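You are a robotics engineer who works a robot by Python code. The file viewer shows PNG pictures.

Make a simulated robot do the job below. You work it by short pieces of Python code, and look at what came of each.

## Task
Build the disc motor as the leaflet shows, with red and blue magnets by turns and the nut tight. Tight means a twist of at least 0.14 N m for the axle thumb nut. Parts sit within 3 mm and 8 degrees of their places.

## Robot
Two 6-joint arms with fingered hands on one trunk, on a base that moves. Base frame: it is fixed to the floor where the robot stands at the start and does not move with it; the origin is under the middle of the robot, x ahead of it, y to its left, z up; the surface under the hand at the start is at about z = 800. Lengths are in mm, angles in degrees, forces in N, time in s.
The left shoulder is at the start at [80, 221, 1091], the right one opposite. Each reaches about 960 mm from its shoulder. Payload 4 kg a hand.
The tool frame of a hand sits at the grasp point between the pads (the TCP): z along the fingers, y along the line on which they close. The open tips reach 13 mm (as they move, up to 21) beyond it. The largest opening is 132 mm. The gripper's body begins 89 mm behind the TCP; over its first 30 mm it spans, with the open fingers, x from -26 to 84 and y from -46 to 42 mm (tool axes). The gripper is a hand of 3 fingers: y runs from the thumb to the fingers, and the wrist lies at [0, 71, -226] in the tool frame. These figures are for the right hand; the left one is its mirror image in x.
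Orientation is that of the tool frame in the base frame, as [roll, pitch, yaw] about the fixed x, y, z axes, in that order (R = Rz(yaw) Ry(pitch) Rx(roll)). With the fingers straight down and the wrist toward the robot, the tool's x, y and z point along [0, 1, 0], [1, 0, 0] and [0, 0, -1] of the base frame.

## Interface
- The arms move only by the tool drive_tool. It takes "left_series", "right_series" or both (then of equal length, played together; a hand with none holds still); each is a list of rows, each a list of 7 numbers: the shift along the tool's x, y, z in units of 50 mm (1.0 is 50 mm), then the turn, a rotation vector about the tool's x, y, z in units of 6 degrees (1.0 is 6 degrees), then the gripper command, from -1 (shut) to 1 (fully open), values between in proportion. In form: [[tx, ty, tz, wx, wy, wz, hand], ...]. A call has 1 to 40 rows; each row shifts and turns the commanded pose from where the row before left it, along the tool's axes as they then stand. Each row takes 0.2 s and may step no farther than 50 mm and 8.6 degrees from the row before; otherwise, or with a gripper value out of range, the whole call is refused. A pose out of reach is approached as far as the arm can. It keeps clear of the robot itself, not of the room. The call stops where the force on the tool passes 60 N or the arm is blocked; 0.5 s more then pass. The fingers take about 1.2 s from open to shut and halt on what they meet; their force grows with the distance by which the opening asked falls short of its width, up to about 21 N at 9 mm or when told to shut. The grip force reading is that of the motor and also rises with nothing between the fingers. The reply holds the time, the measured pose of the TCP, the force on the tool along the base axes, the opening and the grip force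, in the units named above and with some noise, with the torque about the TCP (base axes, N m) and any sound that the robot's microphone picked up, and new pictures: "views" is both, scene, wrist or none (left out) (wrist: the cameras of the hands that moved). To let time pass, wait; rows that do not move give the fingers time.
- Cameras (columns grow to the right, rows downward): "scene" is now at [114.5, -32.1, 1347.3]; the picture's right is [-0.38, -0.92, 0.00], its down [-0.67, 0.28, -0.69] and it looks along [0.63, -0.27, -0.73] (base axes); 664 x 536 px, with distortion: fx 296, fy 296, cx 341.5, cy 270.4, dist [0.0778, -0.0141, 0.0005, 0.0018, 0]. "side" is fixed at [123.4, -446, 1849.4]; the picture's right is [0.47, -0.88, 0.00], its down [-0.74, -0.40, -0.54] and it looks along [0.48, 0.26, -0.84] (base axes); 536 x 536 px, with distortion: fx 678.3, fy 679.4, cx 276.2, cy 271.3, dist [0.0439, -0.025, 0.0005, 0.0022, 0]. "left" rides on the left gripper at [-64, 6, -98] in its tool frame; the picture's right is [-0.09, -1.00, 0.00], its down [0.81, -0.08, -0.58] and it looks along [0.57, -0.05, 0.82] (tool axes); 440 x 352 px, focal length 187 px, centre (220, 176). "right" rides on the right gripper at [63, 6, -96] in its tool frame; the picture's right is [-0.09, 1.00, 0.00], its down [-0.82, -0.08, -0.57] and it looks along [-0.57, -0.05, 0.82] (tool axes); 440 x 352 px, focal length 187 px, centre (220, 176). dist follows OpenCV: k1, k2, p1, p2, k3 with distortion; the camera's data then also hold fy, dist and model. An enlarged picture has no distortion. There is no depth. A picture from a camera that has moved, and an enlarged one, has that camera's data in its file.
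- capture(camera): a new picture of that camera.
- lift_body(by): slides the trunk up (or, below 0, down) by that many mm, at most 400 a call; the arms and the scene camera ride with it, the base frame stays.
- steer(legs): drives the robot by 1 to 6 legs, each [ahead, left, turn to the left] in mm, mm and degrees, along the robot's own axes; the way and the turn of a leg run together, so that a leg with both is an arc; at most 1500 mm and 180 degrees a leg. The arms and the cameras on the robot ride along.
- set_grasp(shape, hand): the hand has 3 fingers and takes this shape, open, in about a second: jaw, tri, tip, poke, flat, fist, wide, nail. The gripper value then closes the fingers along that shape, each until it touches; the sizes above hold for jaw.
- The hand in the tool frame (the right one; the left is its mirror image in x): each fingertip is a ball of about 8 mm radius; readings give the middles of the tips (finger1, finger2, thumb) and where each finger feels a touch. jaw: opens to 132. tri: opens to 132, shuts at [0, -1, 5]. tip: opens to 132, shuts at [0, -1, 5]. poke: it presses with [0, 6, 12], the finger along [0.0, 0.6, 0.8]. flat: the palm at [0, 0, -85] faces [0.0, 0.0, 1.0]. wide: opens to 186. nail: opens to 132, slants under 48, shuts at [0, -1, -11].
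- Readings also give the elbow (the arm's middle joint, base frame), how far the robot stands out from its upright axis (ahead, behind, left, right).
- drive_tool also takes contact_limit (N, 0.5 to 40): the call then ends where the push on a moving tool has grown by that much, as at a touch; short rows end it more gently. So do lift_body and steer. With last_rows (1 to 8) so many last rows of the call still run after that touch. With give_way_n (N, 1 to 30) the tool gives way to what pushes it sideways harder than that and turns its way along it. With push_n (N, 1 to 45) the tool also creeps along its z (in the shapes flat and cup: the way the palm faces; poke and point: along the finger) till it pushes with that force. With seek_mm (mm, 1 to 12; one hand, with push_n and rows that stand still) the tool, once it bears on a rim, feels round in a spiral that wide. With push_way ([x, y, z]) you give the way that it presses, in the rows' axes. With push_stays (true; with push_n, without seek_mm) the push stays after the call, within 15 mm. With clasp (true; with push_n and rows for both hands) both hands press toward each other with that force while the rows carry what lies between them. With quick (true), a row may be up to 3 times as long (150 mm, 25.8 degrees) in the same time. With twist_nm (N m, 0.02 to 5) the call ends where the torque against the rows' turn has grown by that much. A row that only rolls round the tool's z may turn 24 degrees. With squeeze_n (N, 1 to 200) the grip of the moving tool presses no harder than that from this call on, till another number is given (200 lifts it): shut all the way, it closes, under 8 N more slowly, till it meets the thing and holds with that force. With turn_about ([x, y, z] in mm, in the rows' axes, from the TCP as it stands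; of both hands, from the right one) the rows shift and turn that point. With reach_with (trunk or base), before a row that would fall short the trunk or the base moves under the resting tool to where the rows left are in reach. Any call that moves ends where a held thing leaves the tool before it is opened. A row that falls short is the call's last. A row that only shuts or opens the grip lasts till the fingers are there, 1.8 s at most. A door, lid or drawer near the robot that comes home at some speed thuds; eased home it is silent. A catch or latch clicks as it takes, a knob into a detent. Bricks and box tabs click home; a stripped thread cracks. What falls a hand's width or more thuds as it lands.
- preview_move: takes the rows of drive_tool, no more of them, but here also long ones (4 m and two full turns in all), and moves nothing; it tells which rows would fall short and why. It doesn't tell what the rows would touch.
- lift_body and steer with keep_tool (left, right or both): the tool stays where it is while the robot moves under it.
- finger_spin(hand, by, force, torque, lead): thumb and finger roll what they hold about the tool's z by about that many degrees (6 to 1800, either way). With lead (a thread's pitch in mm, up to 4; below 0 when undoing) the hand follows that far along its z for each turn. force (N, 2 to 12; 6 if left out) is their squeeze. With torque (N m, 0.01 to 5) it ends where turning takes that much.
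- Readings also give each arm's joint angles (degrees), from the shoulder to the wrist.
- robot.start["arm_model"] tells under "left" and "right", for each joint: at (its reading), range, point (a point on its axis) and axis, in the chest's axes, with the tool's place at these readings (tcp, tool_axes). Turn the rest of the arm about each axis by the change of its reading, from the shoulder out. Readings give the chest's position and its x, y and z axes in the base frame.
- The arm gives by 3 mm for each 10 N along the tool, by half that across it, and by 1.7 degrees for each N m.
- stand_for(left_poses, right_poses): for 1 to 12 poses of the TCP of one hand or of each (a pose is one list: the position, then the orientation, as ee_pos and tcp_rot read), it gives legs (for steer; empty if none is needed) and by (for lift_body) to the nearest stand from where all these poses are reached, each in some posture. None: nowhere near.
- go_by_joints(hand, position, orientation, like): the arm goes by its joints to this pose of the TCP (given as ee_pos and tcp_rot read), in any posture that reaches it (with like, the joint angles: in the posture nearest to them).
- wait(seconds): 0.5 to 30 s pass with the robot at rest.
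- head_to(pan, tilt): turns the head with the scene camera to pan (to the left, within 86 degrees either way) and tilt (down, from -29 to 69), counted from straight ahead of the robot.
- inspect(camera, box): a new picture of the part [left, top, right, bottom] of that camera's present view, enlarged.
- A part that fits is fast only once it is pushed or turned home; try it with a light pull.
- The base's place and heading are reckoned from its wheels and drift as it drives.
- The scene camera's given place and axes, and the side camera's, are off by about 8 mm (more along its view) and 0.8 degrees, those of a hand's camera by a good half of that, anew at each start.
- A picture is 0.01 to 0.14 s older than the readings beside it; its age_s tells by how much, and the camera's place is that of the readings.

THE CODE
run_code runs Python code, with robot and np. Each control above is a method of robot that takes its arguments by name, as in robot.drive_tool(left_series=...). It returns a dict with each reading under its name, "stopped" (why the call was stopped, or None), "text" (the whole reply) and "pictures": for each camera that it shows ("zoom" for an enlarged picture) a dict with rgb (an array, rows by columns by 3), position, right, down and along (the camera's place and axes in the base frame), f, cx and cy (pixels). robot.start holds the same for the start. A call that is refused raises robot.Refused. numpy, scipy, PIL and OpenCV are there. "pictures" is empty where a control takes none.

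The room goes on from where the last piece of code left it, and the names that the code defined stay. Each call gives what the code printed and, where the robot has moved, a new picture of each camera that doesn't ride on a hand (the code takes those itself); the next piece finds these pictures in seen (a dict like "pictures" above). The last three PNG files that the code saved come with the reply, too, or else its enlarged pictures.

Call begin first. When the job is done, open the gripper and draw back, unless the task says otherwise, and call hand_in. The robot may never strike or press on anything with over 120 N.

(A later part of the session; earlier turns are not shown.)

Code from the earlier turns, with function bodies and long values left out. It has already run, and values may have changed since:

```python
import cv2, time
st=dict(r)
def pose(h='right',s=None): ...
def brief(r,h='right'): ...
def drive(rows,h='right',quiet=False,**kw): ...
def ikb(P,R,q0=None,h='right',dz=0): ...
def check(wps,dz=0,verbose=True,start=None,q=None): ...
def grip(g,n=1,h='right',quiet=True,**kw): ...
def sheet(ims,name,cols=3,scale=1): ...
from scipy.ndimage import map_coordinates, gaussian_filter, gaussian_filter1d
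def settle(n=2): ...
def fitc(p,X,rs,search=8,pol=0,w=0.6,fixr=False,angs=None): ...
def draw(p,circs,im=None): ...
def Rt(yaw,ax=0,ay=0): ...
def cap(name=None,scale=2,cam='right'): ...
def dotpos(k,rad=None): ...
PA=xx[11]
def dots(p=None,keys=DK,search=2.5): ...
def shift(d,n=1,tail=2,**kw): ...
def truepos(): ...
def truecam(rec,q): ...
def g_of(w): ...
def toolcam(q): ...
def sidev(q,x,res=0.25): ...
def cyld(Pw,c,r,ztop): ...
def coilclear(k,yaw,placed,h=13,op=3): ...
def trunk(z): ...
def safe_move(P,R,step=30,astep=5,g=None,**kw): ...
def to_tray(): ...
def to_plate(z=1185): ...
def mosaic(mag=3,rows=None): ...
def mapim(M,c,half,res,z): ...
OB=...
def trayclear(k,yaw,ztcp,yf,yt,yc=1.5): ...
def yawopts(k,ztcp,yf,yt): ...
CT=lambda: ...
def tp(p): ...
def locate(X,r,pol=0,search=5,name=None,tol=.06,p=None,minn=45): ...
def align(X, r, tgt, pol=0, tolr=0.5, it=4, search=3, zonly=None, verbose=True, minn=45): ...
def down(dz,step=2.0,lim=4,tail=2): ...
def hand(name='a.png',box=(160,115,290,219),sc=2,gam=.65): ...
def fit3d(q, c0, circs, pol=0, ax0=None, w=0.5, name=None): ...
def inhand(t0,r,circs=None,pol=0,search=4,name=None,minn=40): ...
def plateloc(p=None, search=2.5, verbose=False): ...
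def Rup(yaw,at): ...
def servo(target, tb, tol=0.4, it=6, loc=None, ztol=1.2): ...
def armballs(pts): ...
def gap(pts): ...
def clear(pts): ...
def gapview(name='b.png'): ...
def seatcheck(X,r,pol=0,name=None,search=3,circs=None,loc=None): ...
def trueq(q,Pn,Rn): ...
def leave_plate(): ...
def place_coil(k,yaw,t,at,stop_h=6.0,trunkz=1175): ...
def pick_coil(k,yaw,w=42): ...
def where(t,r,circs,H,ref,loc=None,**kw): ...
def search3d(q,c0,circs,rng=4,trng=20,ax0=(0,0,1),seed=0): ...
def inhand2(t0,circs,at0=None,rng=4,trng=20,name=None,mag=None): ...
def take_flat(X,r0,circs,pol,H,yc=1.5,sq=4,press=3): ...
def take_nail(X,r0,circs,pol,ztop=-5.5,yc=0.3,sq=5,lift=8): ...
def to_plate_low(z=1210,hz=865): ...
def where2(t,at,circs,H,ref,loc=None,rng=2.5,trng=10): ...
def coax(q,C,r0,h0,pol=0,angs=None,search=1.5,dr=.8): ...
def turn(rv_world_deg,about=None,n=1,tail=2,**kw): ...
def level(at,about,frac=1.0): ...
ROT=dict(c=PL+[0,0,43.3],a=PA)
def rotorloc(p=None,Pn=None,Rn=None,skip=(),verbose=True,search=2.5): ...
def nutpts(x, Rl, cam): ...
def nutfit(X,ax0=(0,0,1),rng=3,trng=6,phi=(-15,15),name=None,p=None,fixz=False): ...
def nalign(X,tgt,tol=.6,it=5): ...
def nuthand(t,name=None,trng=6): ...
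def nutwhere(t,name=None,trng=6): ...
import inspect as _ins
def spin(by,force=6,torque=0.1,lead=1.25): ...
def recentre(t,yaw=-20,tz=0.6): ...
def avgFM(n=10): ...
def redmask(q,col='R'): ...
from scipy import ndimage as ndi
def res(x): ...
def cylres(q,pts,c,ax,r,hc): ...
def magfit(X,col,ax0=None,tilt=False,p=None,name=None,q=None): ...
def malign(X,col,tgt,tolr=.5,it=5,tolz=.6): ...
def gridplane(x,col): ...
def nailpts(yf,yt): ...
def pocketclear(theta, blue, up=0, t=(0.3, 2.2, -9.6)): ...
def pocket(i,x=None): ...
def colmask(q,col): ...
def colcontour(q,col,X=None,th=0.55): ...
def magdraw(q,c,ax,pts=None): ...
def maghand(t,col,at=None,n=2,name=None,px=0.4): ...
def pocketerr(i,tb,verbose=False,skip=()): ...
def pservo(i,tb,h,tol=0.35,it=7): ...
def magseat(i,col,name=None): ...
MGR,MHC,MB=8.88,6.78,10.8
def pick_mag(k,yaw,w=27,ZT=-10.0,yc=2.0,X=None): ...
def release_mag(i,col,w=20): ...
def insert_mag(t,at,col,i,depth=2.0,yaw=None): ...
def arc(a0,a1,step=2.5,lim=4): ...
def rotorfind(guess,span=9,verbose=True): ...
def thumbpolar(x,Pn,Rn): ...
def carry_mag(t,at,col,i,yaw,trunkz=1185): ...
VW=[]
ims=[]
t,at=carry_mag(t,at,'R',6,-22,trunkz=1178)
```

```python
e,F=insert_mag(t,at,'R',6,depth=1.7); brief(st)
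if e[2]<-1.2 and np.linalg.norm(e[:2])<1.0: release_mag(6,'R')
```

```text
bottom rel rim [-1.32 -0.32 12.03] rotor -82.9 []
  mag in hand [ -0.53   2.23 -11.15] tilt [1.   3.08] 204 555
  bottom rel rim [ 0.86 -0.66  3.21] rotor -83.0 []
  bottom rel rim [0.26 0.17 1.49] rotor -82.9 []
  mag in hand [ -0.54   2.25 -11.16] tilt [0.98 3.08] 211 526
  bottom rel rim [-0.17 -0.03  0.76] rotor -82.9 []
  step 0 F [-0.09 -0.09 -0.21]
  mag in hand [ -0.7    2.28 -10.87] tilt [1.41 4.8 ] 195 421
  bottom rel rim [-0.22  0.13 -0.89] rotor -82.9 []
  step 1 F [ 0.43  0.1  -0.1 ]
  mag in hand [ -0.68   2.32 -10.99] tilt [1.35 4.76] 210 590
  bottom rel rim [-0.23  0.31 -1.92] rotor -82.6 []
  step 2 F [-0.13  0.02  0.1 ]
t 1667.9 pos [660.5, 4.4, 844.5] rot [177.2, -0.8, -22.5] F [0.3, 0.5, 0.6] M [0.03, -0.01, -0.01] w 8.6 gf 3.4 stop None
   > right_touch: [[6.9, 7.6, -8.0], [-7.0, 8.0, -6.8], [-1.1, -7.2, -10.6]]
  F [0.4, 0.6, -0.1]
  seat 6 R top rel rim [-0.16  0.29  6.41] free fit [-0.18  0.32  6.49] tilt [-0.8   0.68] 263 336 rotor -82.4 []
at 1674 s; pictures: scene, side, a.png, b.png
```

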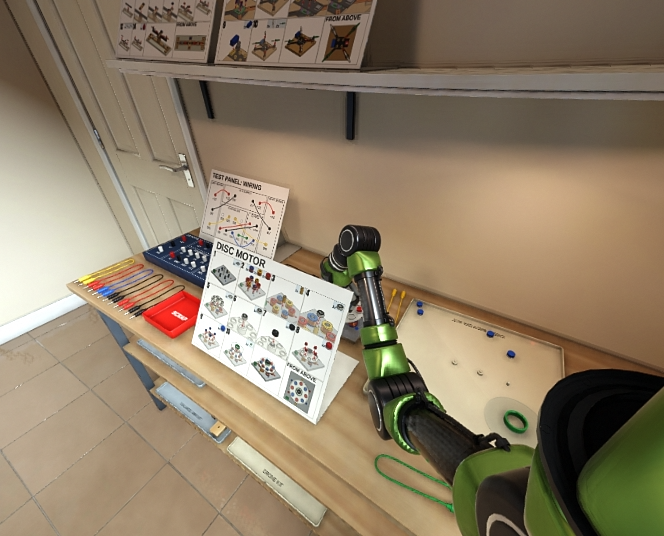

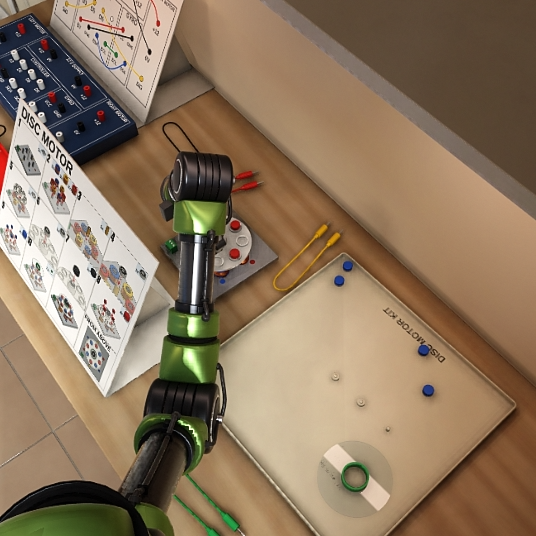

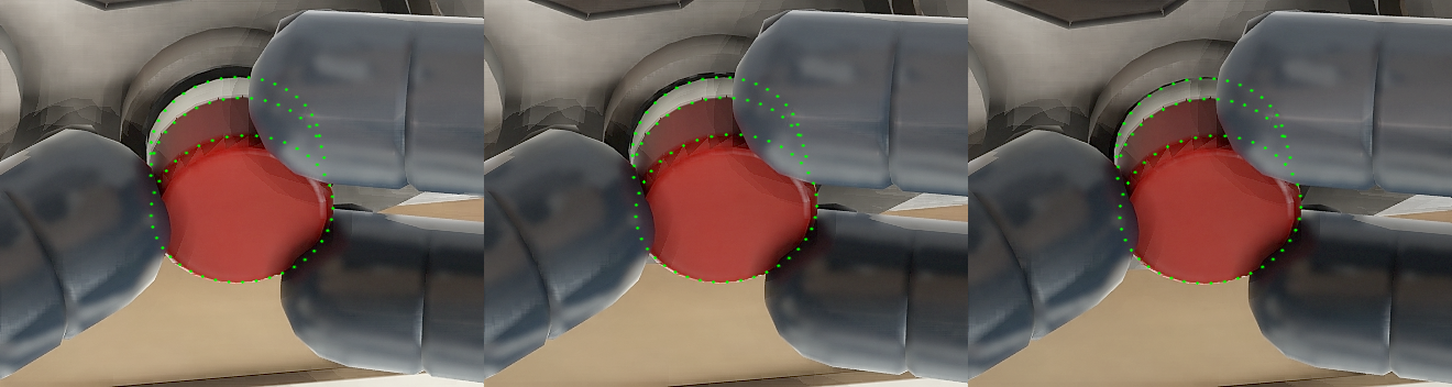

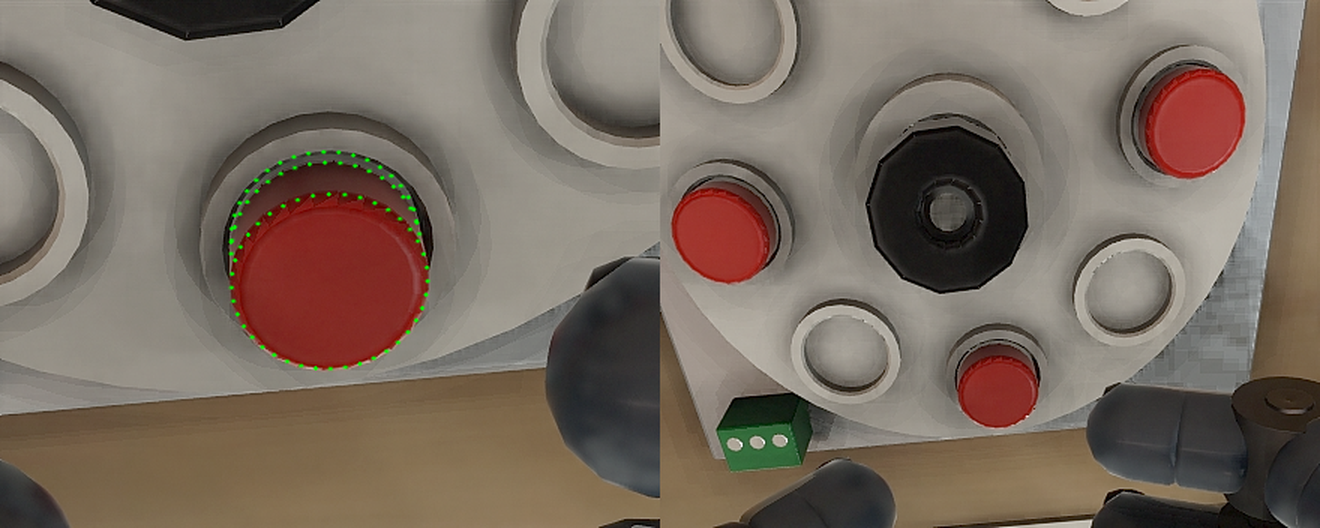

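```python
def pocketclear(theta,blue,up=2,t=(0.0,2.3,-11.3),detail=False,tilt=0):
    R=Rt(theta,tilt); cs={}
    for yf,yt in ((12.5,13.5),(17,17.5)):
        F=nailpts(yf,yt); Pw=np.array([45,0,7.0+up])+(F[:,:3]-np.array(t))@R.T
        obs={'hub':((0,0),17,11),'nut':((0,0),13,29.5)}
        if blue: obs.update({'m%d'%a:((45*np.cos(np.radians(a)),45*np.sin(np.radians(a))),8.9,7.5) for a in (45,-45,90,-90)})
        for k,(o,r_,h) in obs.items(): cs[k]=round(float(min(cs.get(k,99),(cyld(Pw,o,r_,h)-F[:,3]).min())),1)
    return cs if detail else min(cs.values())
for th in range(46,64,2): print(th,pocketclear(th,1,detail=True),pocketclear(th,1,tilt=3),pocketclear(th,1,tilt=-3))
P,R=pose(); safe_move([P[0],P[1]-10,900],Rt(-20),step=10,astep=3)
to_tray(); grip(g_of(27),1)
X=np.array([626,-456,816.]); safe_move(X+[0,0,60],Rt(-30),step=25); safe_move(X+[0,0,18],Rt(-30),step=12); settle(3)
L=magfit(X,'B',name='a.png'); print(L['c'],L['t'],L['n'],L['N']); OB['magB4'][:2]=[float(v) for v in L['c'][:2]]
```

```text
46 {'hub': 6.4, 'nut': 9.1, 'm45': -0.3, 'm-45': 2.8, 'm90': 14.2, 'm-90': 35.5} 0.5 -1.0
48 {'hub': 5.5, 'nut': 7.8, 'm45': 0.3, 'm-45': 3.2, 'm90': 14.3, 'm-90': 35.9} 1.0 -0.3
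50 {'hub': 4.7, 'nut': 6.6, 'm45': 1.0, 'm-45': 3.5, 'm90': 14.4, 'm-90': 36.4} 1.6 0.3
52 {'hub': 3.8, 'nut': 5.3, 'm45': 1.6, 'm-45': 3.9, 'm90': 14.7, 'm-90': 36.8} 2.2 1.0
54 {'hub': 3.0, 'nut': 3.9, 'm45': 2.3, 'm-45': 4.3, 'm90': 15.0, 'm-90': 37.3} 2.8 1.7
56 {'hub': 2.2, 'nut': 2.6, 'm45': 3.0, 'm-45': 4.7, 'm90': 15.4, 'm-90': 37.8} 2.5 1.5
58 {'hub': 1.4, 'nut': 1.2, 'm45': 3.7, 'm-45': 5.1, 'm90': 15.9, 'm-90': 38.3} 1.2 0.6
60 {'hub': 0.6, 'nut': -0.2, 'm45': 4.3, 'm-45': 5.5, 'm90': 16.5, 'm-90': 38.8} -0.1 -0.2
62 {'hub': -0.1, 'nut': -1.6, 'm45': 5.1, 'm-45': 6.0, 'm90': 17.1, 'm-90': 39.3} -1.4 -1.6
[ 623.76 -454.66  814.78] [-2.29 -1.71 19.5 ] 249 310
at 1687 s; pictures: scene, side, a.png
```

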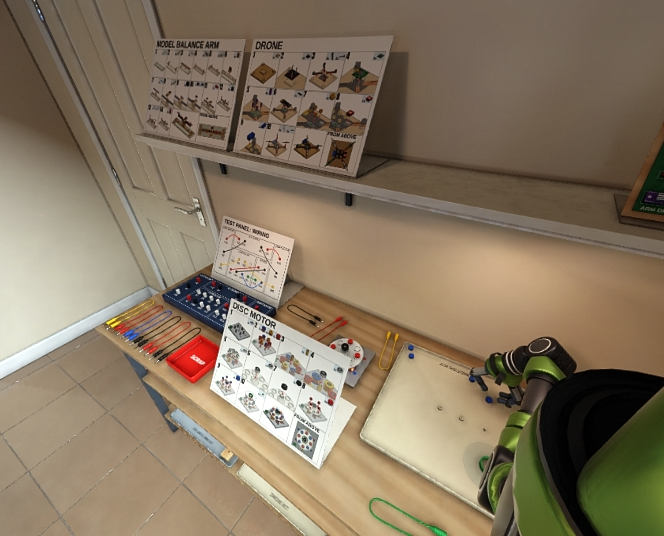

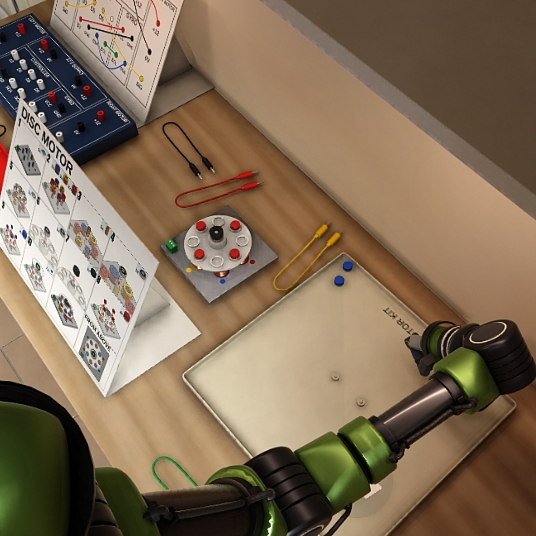

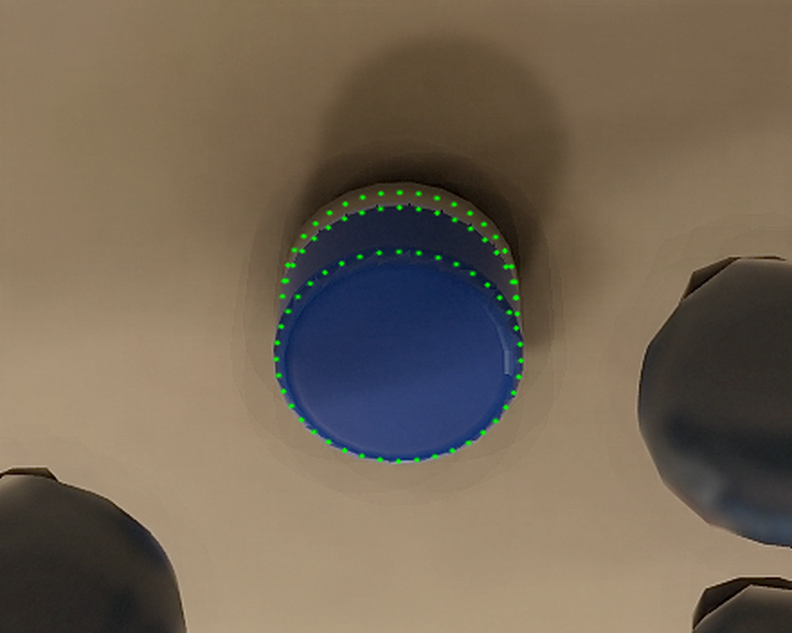

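```python
_colcontour0=colcontour
def colcontour(q,col,X=None,th=0.55):
    pts=_colcontour0(q,col,X,th)
    if col=='R': return pts
    im=gaussian_filter(np.sqrt(q['rgb'].astype(np.float32)),(.8,.8,0)); cen=pts.mean(0); n=pts-cen; n/=np.linalg.norm(n,axis=1)[:,None]
    s=np.arange(-2,4.01,.25); W=pts[:,None]+n[:,None]*s[None,:,None]-.5
    pr=cv2.remap(im,W[...,0].astype(np.float32),W[...,1].astype(np.float32),cv2.INTER_LINEAR,borderMode=cv2.BORDER_REPLICATE)
    ch=(pr[...,0]+pr[...,1])/2-0.6*pr[...,2]; g=np.gradient(ch,axis=1); g=ndi.gaussian_filter1d(g,2,axis=1); k=g.argmax(1)
    ok=(k>0)&(k<len(s)-1)&(g.max(1)>0.04)
    return (pts+n*s[k][:,None])[ok]
for i in range(3):
    L=magfit(X,'B',name='a.png'); print(L['c'],L['t'],L['n'],L['N'],L['rms'])
```

```text
[ 624.33 -455.08  815.84] [-1.6  -1.62 18.43] 252 285 0.04263496196423637
[ 624.33 -455.08  815.85] [-1.59 -1.62 18.43] 256 288 0.04197119378503478
[ 624.32 -455.07  815.84] [-1.6  -1.62 18.44] 249 286 0.04240586657065443
at 1687 s; pictures: a.png
```

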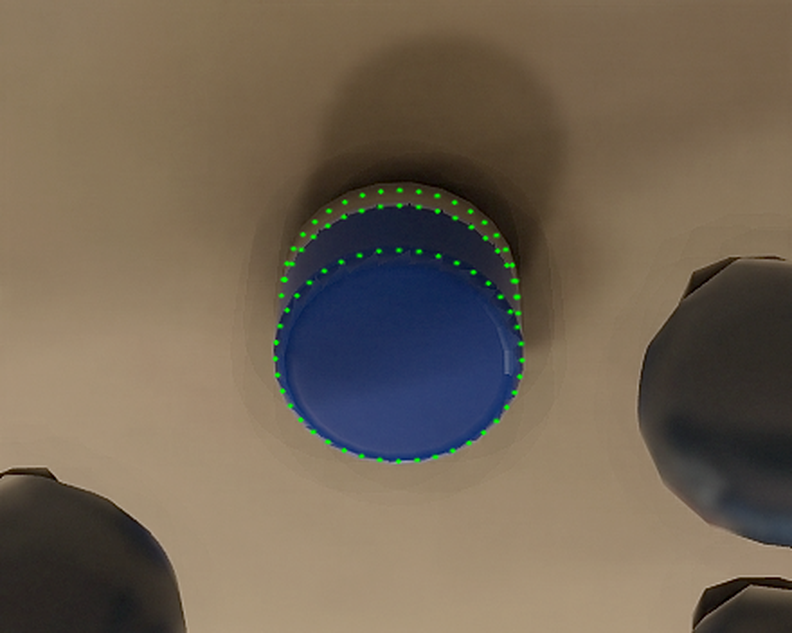

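```python
ROT['a']=PA-82.5
def pick_mag(k,yaw,w=27,ZT=-11.0,yc=2.0,X=None,hover=True):
    col=k[3]; X=np.array([*OB[k][:2],816.0]) if X is None else X; grip(g_of(w),1,squeeze_n=5)
    if hover: safe_move(X+[0,0,60],Rt(yaw),step=25)
    safe_move(X+[0,0,18],Rt(yaw),step=12); settle(3)
    L=malign(X,col,(0,yc,None),tolr=.8); OB[k][:2]=[float(v) for v in L['c'][:2]]
    r=down(L['t'][2]-ZT-3.5,2.5,lim=3.5); assert not r['stopped']
    L=malign(L['c'],col,(0,yc,ZT),tolr=.6,it=7,tolz=.6); im1=L['im']
    r=drive([[0,0,0,0,0,0,-1]]*3,squeeze_n=5,quiet=True); print('  tips',r['right_fingertips'],r['right_finger_force'],r.get('right_touch'))
    t,at,L=maghand(L['t'],col,px=L['t'][0],n=1); im2=L['im']
    r=shift([0,0,8],n=4); print('  F',r['right_ft_force'],r['stopped'])
    t,at,L=maghand(t,col,at,px=t[0],n=3); sheet([im1,im2,L['im']],'a.png',3,1.1)
    assert r['right_finger_force']>2 and abs(t[2]-ZT)<2
    del OB[k]; return t,at
t,at=pick_mag('magB4',-30,hover=False)
```

```text
tool [-0.14  0.2  17.76] n 256 288 d [0.76 1.64 0.  ] z 815.1
  tool [-0.05  1.8  18.11] n 258 287 d [0.06 0.2  0.  ] z 814.8
  down 25.607665697906203 went 26.1 F [0.1, 0.3, 0.3] stop None
  tool [ 1.1   2.25 -8.34] n 272 328 d [ 0.84 -0.77 -2.66] z 816.3
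  tool [ -0.16   2.13 -11.06] n 274 334 d [-0.2  -0.03  0.06] z 816.2
  tips [[11.8, 13.0, -11.0], [-11.8, 13.8, -10.9], [-0.2, -13.1, -12.0]] 3.5 [[7.1, 7.6, -6.7], [-7.0, 9.5, -8.4], [0.5, -5.6, -11.4]]
  mag in hand [ -0.     2.7  -11.31] tilt [0.91 2.91] 185 295
  F [-0.1, 1.4, -0.1] None
  mag in hand [  0.01   2.64 -11.16] tilt [1.34 4.63] 175 275
at 1696 s; pictures: scene, side, a.png
```

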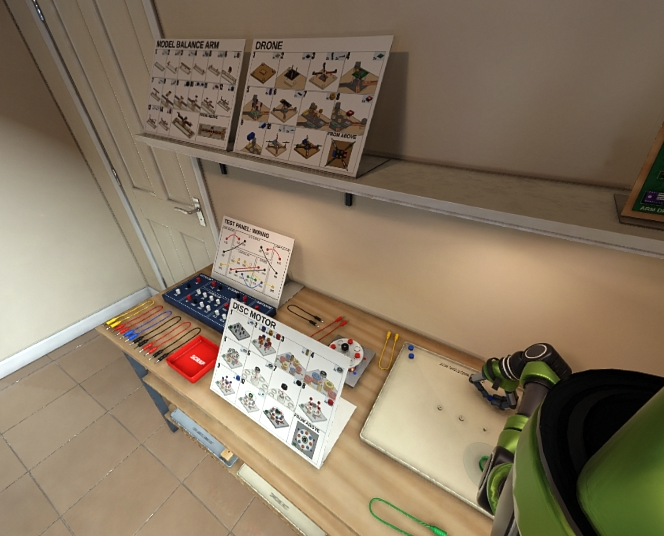

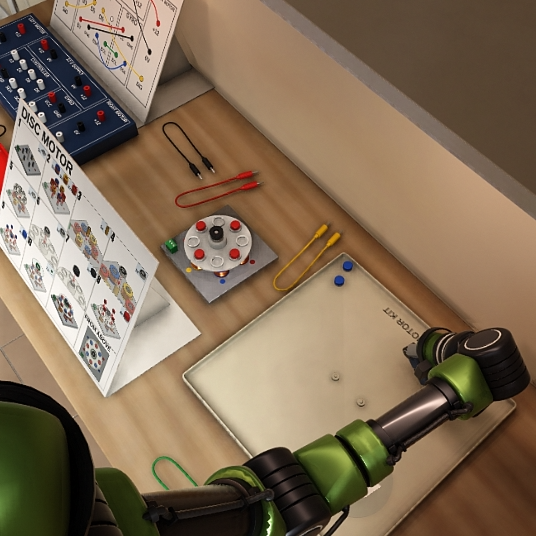

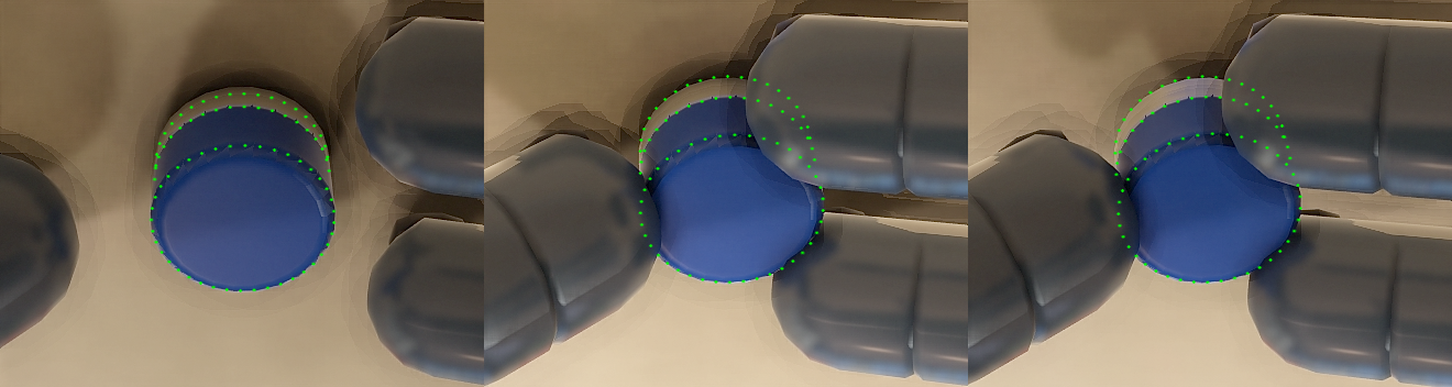

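```python
src=_ins.getsource(rotorloc).replace("f['n']>80","f['n']>55").replace("assert obs,'no pockets'","assert obs,'no pockets'; RINFO[:]=[(i,len(d)) for i,d in obs.items()]"); RINFO=[]; exec(src)
def pocketerr(i,tb,verbose=False,skip=()):
    p=cap()
    try: Pn,Rn,ks=plateloc(p)
    except AssertionError: Pn,Rn=tp(p); ks=[]
    x=rotorloc(p,Pn,Rn,skip=skip,verbose=verbose)
    if len(RINFO)>=3: ROT['a']=x[3]
    e=Pn+Rn@tb-pocket(i,x); print('  bottom rel rim',e,'rotor',round(x[3]-PA,1),len(ks),[k for k,_ in RINFO]); return e
def carry_mag(t,at,col,i,yaw,trunkz=1185):
    P,R=pose(); safe_move([P[0],P[1],850],R,step=7)
    safe_move([690,-150,880],Rt(-20),step=9,astep=2); trunk(trunkz)
    T=pocket(i); R=Rt(yaw); tb=np.array([0.0,2.1,-0.4])
    o=check([([T[0],T[1]-25,890],R),(T+[0,0,25]-R@tb,R),(T+[0,0,-2]-R@tb,R)])
    q,e,pts=ikb(T+[0,0,25],R,np.array(st['right_joint angles'])); print('gap',gap(pts),'pocket clear',pocketclear((yaw-(ROT['a']+45*i))%360,col=='B',2,detail=True))
    safe_move([T[0],T[1]-25,890],R,step=8,astep=2); safe_move([*(T-R@tb)[:2],884],R,step=6); settle(2)
    t,at,L=maghand(t,col,at,px=t[0],n=2); tb=t-MB*at
    e=pocketerr(i,tb); assert np.linalg.norm(e[:2])<4; r=shift(np.array([0,0,12])-e,n=8); assert not r['stopped']
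    t,at,L=maghand(t,col,at,px=t[0],n=2); e=pocketerr(i,t-MB*at,True); brief(r)
    q=hand(None,box=(130,90,330,250)); sheet([L['im'],(255*(q['rgb']/255.)**.65).astype(np.uint8)],'b.png',2,1.7); return t,at
t,at=carry_mag(t,at,'B',1,ROT['a']+45+54.5,trunkz=1200)
```

```text
{'err': 0.0, 'leaf': 130.0, 'hand': 171.4, 'shelf': 254.4, 'elbz': 948.8, 'marg': 10.7, 'wall': 126.1} [ 26.  44.   0.  70.  37. -97. 120.]
gap 95.93511366084851 pocket clear {'hub': 2.8, 'nut': 3.6, 'm45': 2.5, 'm-45': 4.4, 'm90': 15.1, 'm-90': 37.4}
  mag in hand [ -0.01   2.56 -10.75] tilt [1.99 4.28] 162 234
  bottom rel rim [-1.13  1.01 37.96] rotor -82.3 3 [1, 2, 3, 4, 7]
  mag in hand [  0.03   2.58 -10.84] tilt [1.36 4.44] 154 238
  rotor hub top rel plate [ 0.19 -0.37 43.52] angle-PA -82.37 tilt [ 0.04 -0.01] [1, 3, 4, 7] rms 0.04
  bottom rel rim [ 0.93 -0.25 11.83] rotor -82.4 1 [1, 3, 4, 7]
t 1714.6 pos [725.5, -48.2, 859.0] rot [-179.8, 0.0, -6.4] F [-0.5, 0.0, -1.5] M [0.01, 0.0, 0.02] w 9.3 gf 4.9 stop None
   > right_touch: [[6.5, 8.1, -7.0], [-7.3, 7.7, -6.0], [0.3, -5.8, -10.8]]
at 1715 s; pictures: scene, side, b.png
```

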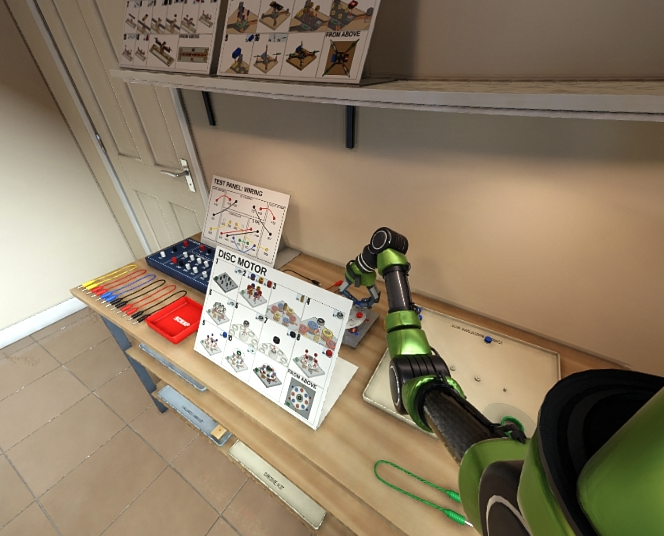

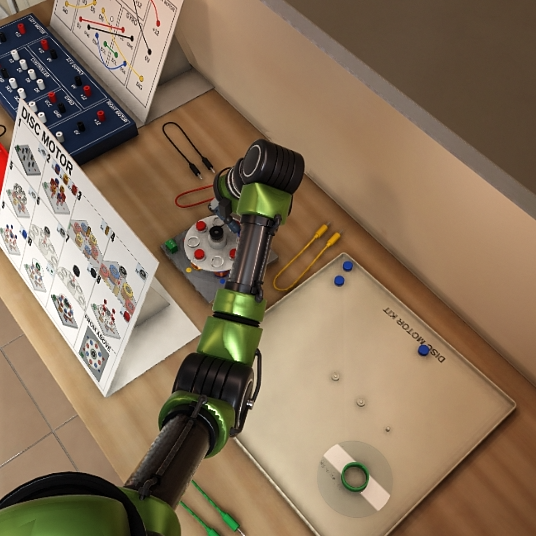

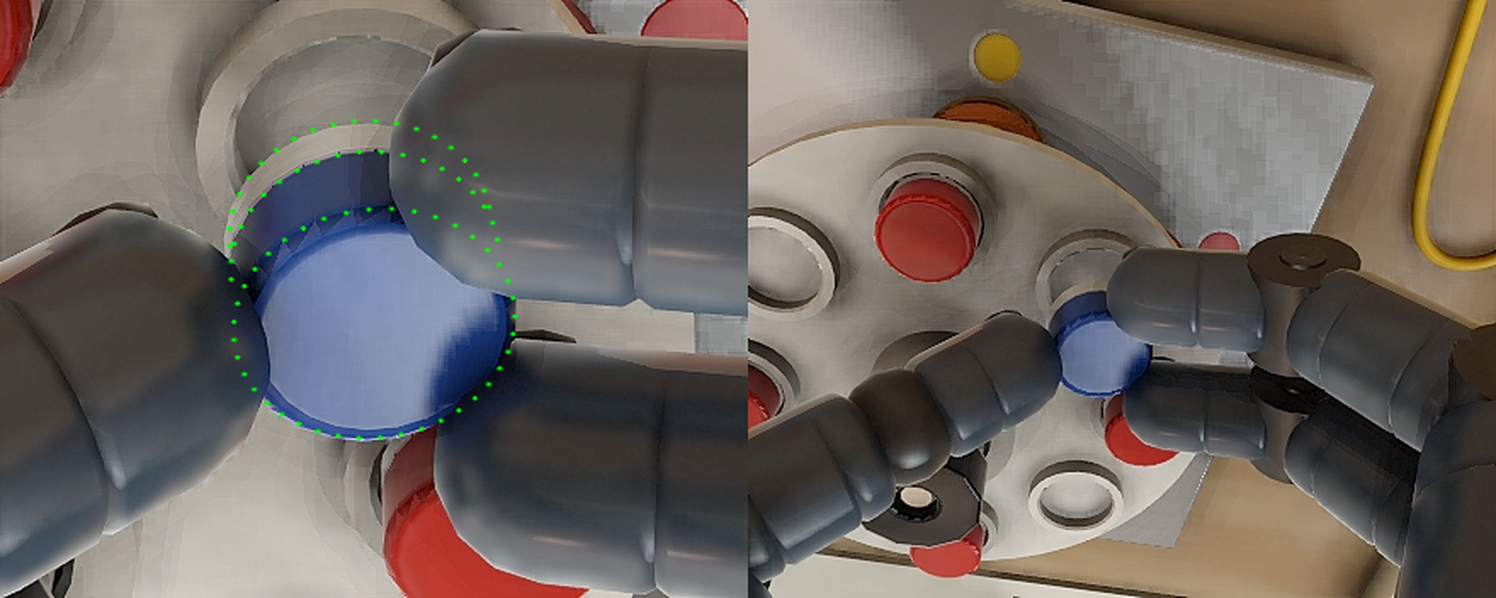

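```python
def insert_mag(t,at,col,i,depth=1.7,maxlev=2.0):
    tbf=lambda t,at: t-MB*at
    tl=np.degrees(np.linalg.norm(at[:2]))
    if tl>2.5: level(at,tbf(t,at),min(0.8,max(maxlev,tl-4)/tl))
    e=pocketerr(i,tbf(t,at)); assert np.linalg.norm(e[:2])<3; shift(np.array([0,0,4])-e,n=4,tail=1)
    t,at,L=maghand(t,col,at,px=t[0],n=2); e=pservo(i,tbf(t,at),2.0,tol=.45,it=4)
    ims=[]
    for k in range(7):
        d=np.array([-e[0]*.5,-e[1]*.5,-min(1.3,max(.5,e[2]+depth+.3))]); 
        if np.linalg.norm(e[:2])<.35: d[:2]=0
        if np.linalg.norm(e[:2])>.9 and e[2]>-0.5: d[2]=0; d[:2]*=1.5
        r=shift(d,n=1,tail=3); F=np.array(r.get('right_mean force',r['right_ft_force']))
        t,at,L=maghand(t,col,at,px=t[0],n=1); e=pocketerr(i,tbf(t,at)); print('  step',k,'F',F); ims.append(L['im'])
        if np.linalg.norm(F)>1.5 or e[2]<-depth: break
    sheet(ims[-3:],'a.png',3,1.1)
    return e,F
e,F=insert_mag(t,at,'B',1); brief(st)
if e[2]<-1.2 and np.linalg.norm(e[:2])<1.0: release_mag(1,'B',w=17)
```

```text
bottom rel rim [ 0.69 -0.17 12.24] rotor -82.2 2 [3, 4, 7]
  mag in hand [  0.05   2.53 -10.85] tilt [1.52 3.68] 133 218
  bottom rel rim [0.5  0.48 4.31] rotor -82.2 2 [3, 4, 7]
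  bottom rel rim [-0.29 -0.08  1.77] rotor -82.2 2 [2, 3, 4, 7]
  mag in hand [  0.03   2.56 -10.82] tilt [1.88 3.8 ] 146 236
  bottom rel rim [0.23 0.29 0.28] rotor -82.2 2 [2, 3, 4, 7]
  step 0 F [-0.07  0.2  -0.23]
  mag in hand [  0.     2.49 -10.78] tilt [1.81 3.34] 146 243
  bottom rel rim [ 0.22 -0.24 -0.71] rotor -82.3 2 [2, 3, 7]
  step 1 F [-0.26  0.01 -0.14]
  mag in hand [ -0.03   2.5  -10.77] tilt [1.97 2.82] 146 247
  bottom rel rim [-0.14  0.19 -2.32] rotor -82.7 2 [2]
  step 2 F [ 0.49 -0.74  0.29]
t 1719.9 pos [724.5, -46.0, 843.8] rot [178.4, -0.9, -6.4] F [-0.8, -0.6, -0.4] M [-0.01, 0.0, 0.0] w 9.3 gf 5.3 stop None
   > right_touch: [[6.7, 6.6, -7.3], [-7.4, 7.7, -6.3], [-0.6, -6.0, -10.6]]
  F [0.3, 0.3, 0.1]
  seat 1 B top rel rim [-0.22 -0.29  6.86] free fit [-0.25 -0.28  6.97] tilt [-1.27  0.21] 245 289 rotor -82.2 ['Yf', 'Bl', 'Rr']
at 1726 s; pictures: scene, side, a.png, b.png
```

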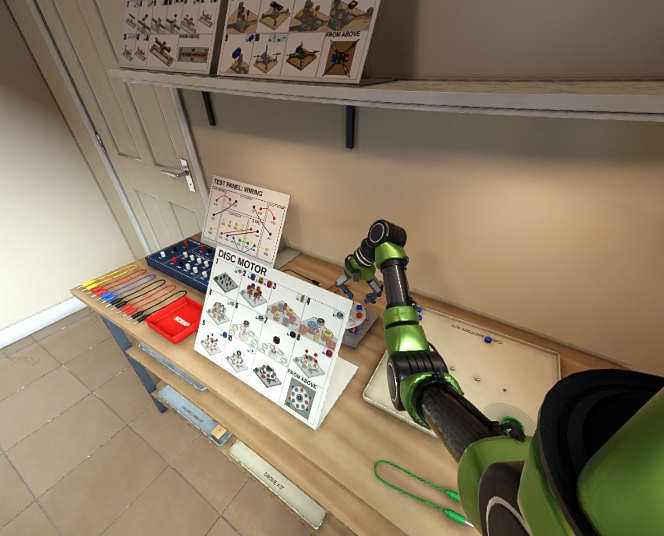

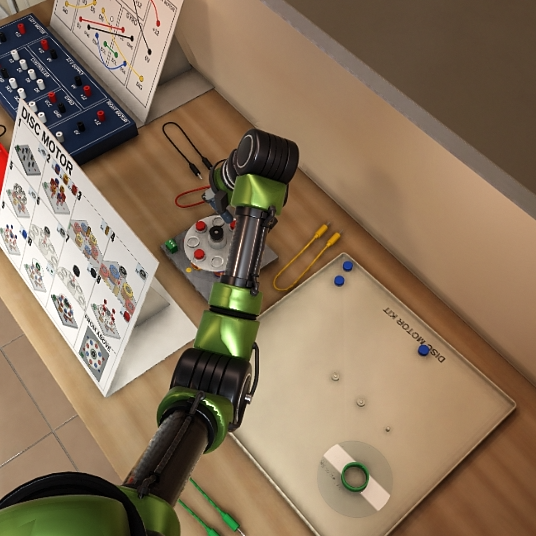

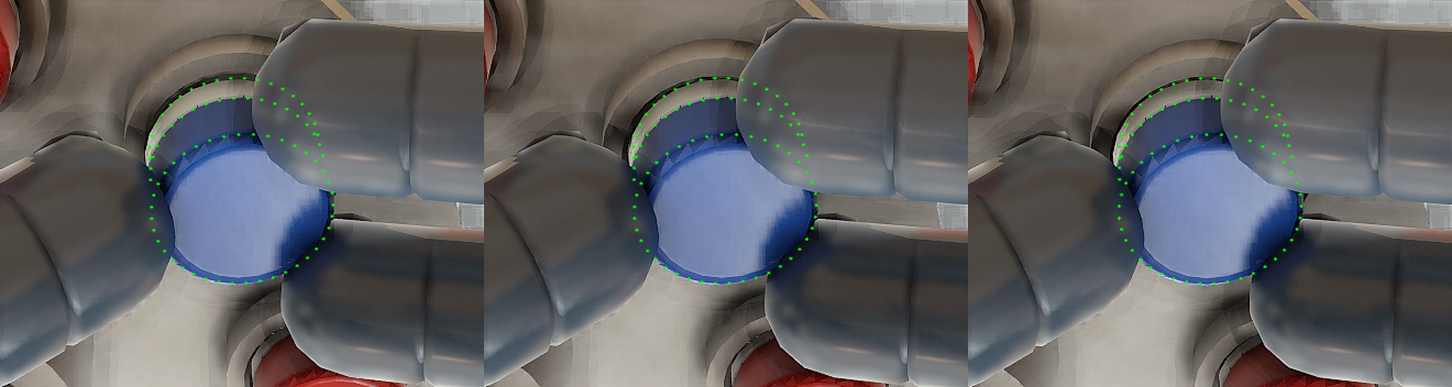

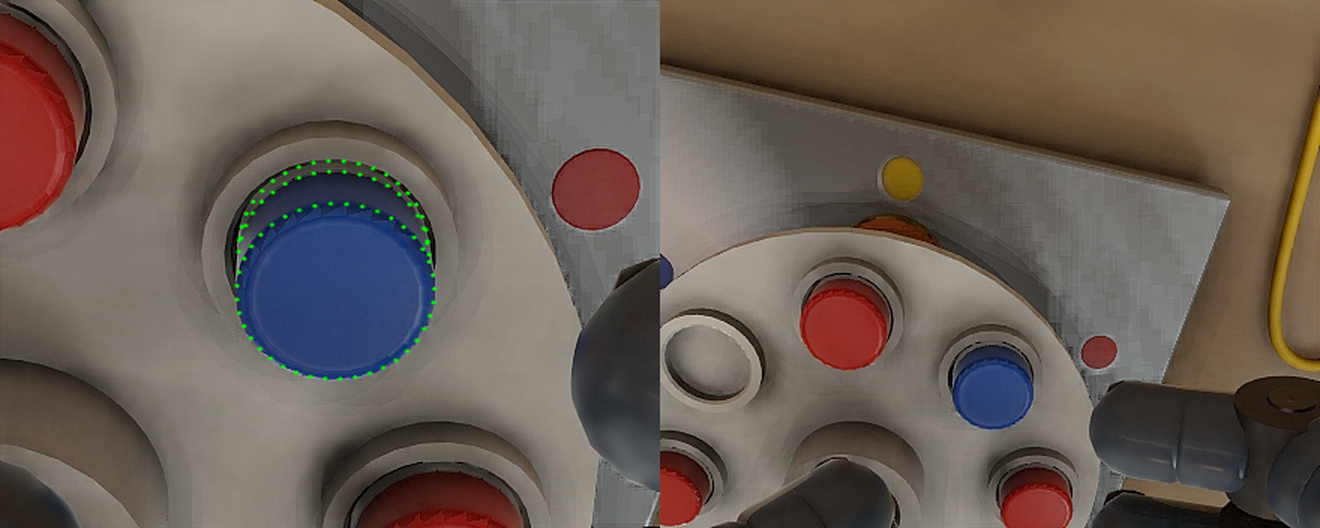

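```python
ROT['a']=PA-82.2
P,R=pose(); safe_move([P[0],P[1]-10,900],Rt(-15),step=10,astep=3)
to_tray()
t,at=pick_mag('magB3',-55)
t,at=carry_mag(t,at,'B',7,(ROT['a']+45*7+125.5+180)%360-180,trunkz=1190)
```

```text
tool [-1.42  0.27 17.78] n 240 306 d [0.6  2.16 0.  ] z 816.3
  tool [ 0.11  2.63 18.07] n 225 292 d [-0.45 -0.45  0.  ] z 815.7
  down 25.57286525471935 went 25.7 F [0.1, -0.2, 0.4] stop None
  tool [ 0.43  2.24 -6.53] n 264 350 d [ 0.05 -0.5  -4.47] z 816.3
  tool [ -0.44   1.79 -10.55] n 271 348 d [-0.08  0.48 -0.45] z 816.7
  tips [[12.5, 13.0, -10.9], [-12.2, 14.2, -11.0], [-0.4, -13.3, -12.0]] 3.2 [[7.1, 7.3, -7.7], [-6.1, 8.0, -6.9], [-1.6, -5.6, -10.7]]
  mag in hand [ -0.28   2.5  -10.75] tilt [0.01 1.4 ] 173 315
  F [0.2, -0.3, -0.6] None
  mag in hand [ -0.2    2.57 -10.81] tilt [-0.41  1.55] 175 266
{'err': 0.0, 'leaf': 89.0, 'hand': 106.7, 'shelf': 259.1, 'elbz': 902.0, 'marg': 10.8, 'wall': 162.3} [ 21.  34.   0.  91.  28. -95. 143.]
gap 54.195464672392035 pocket clear {'hub': 2.8, 'nut': 3.6, 'm45': 4.4, 'm-45': 2.5, 'm90': 37.4, 'm-90': 15.1}
  mag in hand [ -0.27   2.54 -10.43] tilt [-0.09  3.07] 165 256
  bottom rel rim [-0.7  -2.1  36.46] rotor -82.2 2 [1, 2, 3, 4, 5, 6, 7]
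  mag in hand [ -0.3    2.55 -10.37] tilt [0.02 2.76] 158 258
  rotor hub top rel plate [ 0.14 -0.14 43.67] angle-PA -82.19 tilt [-0.   0.1] [0, 1, 2, 3, 4, 5] rms 0.035
  bottom rel rim [ 0.07  0.89 11.82] rotor -82.2 2 [0, 1, 2, 3, 4, 5]
t 1764.5 pos [663.7, -28.7, 858.3] rot [-179.8, 0.0, -25.2] F [0.0, -0.3, -0.2] M [-0.01, 0.01, 0.01] w 9.5 gf 5.2 stop None
   > right_touch: [[7.5, 7.9, -6.1], [-6.9, 8.5, -6.3], [-1.5, -6.6, -11.1]]
at 1765 s; pictures: scene, side, a.png, b.png
```

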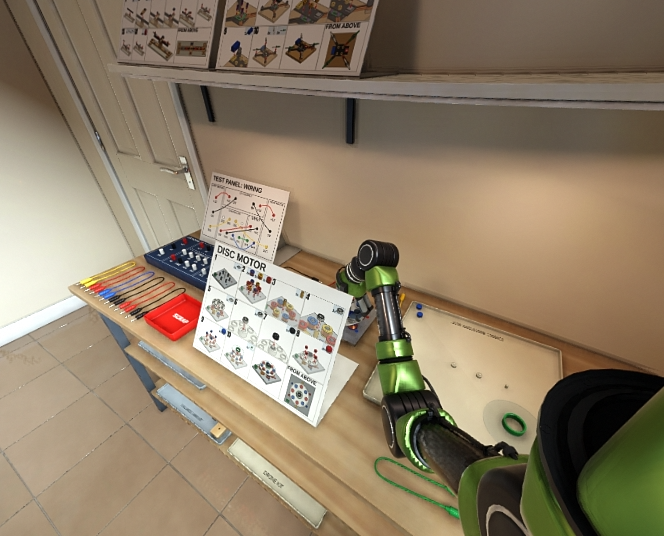

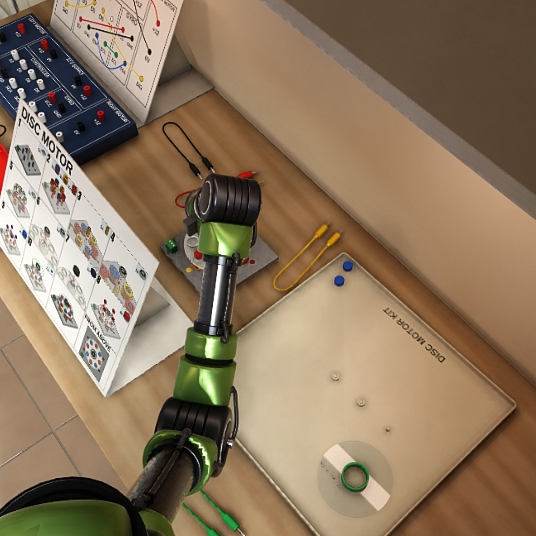

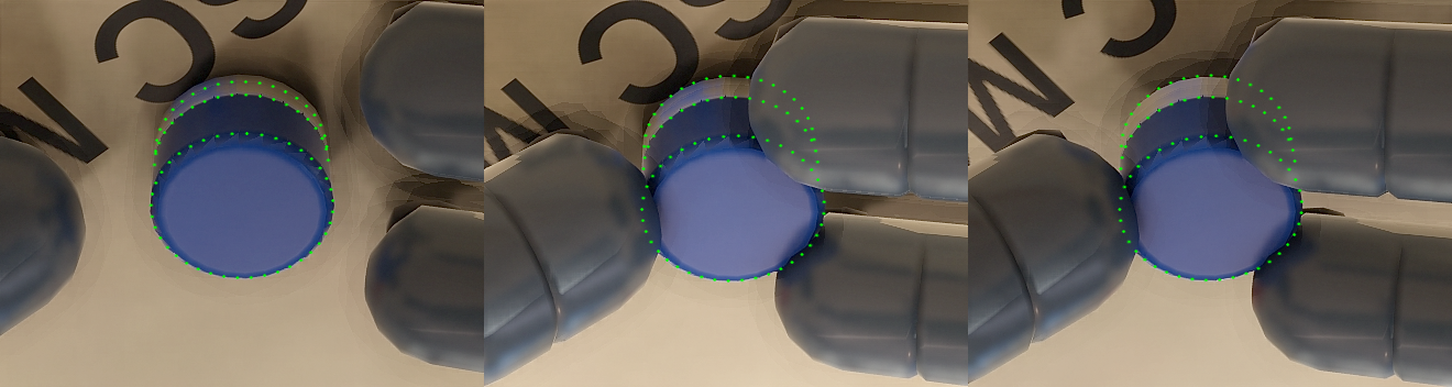

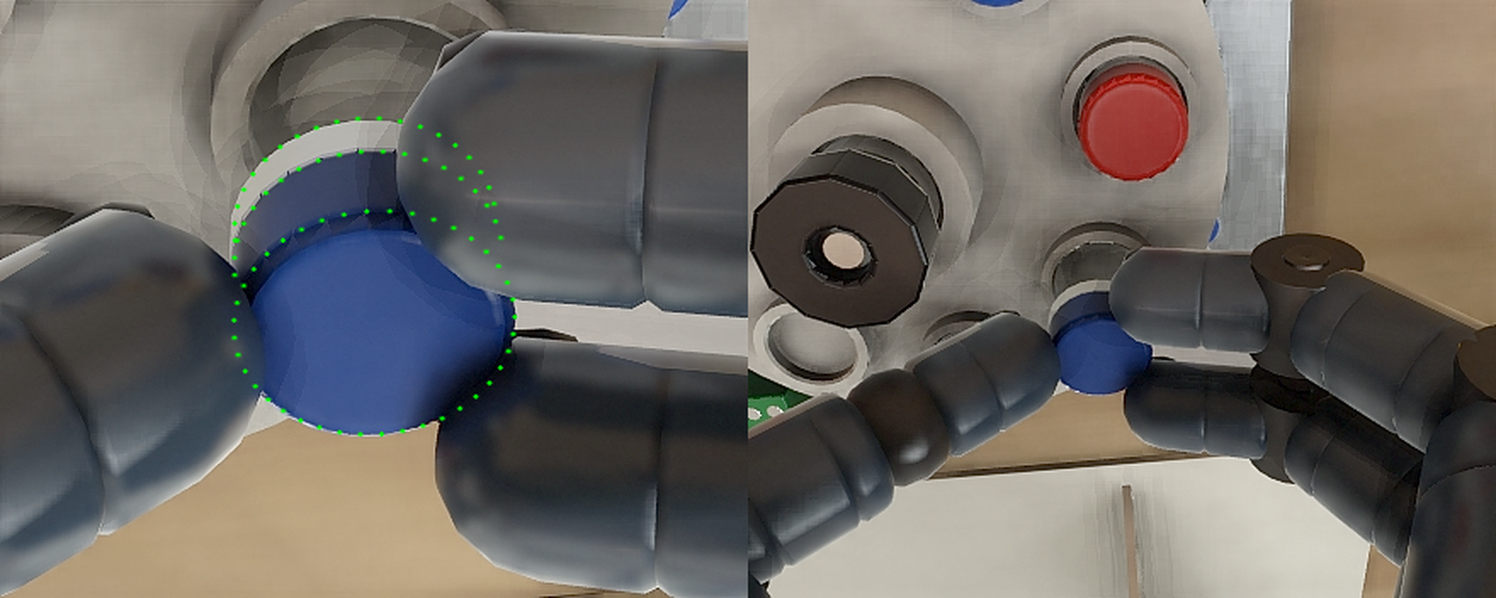

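```python
e,F=insert_mag(t,at,'B',7); brief(st)
if e[2]<-1.2 and np.linalg.norm(e[:2])<1.0: release_mag(7,'B',w=17)
```

```text
bottom rel rim [ 0.51  1.3  12.12] rotor -82.2 2 [0, 1, 2, 3, 4, 5]
  mag in hand [ -0.33   2.56 -10.31] tilt [0.18 3.03] 157 249
  bottom rel rim [ 0.14 -0.55  3.71] rotor -82.3 2 [0, 1, 2, 3, 4, 5]
  bottom rel rim [-0.22  0.19  1.92] rotor -82.4 1 [0, 1, 2, 3, 4]
  mag in hand [ -0.33   2.56 -10.3 ] tilt [0.19 3.02] 160 260
  bottom rel rim [-0.13 -0.06  0.5 ] rotor -82.3 1 [0, 1, 2, 3, 4]
  step 0 F [-0.02 -0.03  0.06]
  mag in hand [ -0.31   2.56 -10.33] tilt [0.07 3.04] 159 262
  bottom rel rim [ 0.56 -0.19 -0.22] rotor -82.3 1 [0, 1, 2, 3, 4]
  step 1 F [-0.08  0.26 -0.21]
  mag in hand [ -0.26   2.56 -10.5 ] tilt [-0.39  2.74] 161 255
  bottom rel rim [ 0.08  0.18 -1.64] rotor -82.6 1 [0, 1, 2, 3, 4]
  step 2 F [-0.08 -0.3   0.13]
  mag in hand [ -0.23   2.52 -10.51] tilt [-0.43  2.33] 163 259
  bottom rel rim [ 0.05  0.05 -1.64] rotor -82.6 1 [0, 1, 3, 4]
  step 3 F [ 0.12  0.02 -0.18]
  mag in hand [ -0.26   2.56 -10.44] tilt [-0.3   3.08] 159 265
  bottom rel rim [-0.27 -0.13 -2.23] rotor -82.7 1 [0, 1, 2, 3, 4]
  step 4 F [-0.02  0.43 -0.17]
t 1771.6 pos [663.1, -30.2, 844.1] rot [178.0, -0.1, -25.2] F [0.2, -0.7, -0.6] M [0.01, -0.01, -0.02] w 9.5 gf 4.7 stop None
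   > right_touch: [[7.1, 8.3, -5.9], [-7.1, 9.2, -6.7], [-1.2, -5.6, -10.7]]
  F [-0.5, 0.4, 0.3]
  seat 7 B top rel rim [-0.21  0.03  6.6 ] free fit [-0.18  0.06  6.77] tilt [-0.85  1.13] 242 308 rotor -82.7 ['Yf', 'Rr']
at 1777 s; pictures: scene, side, a.png, b.png
```

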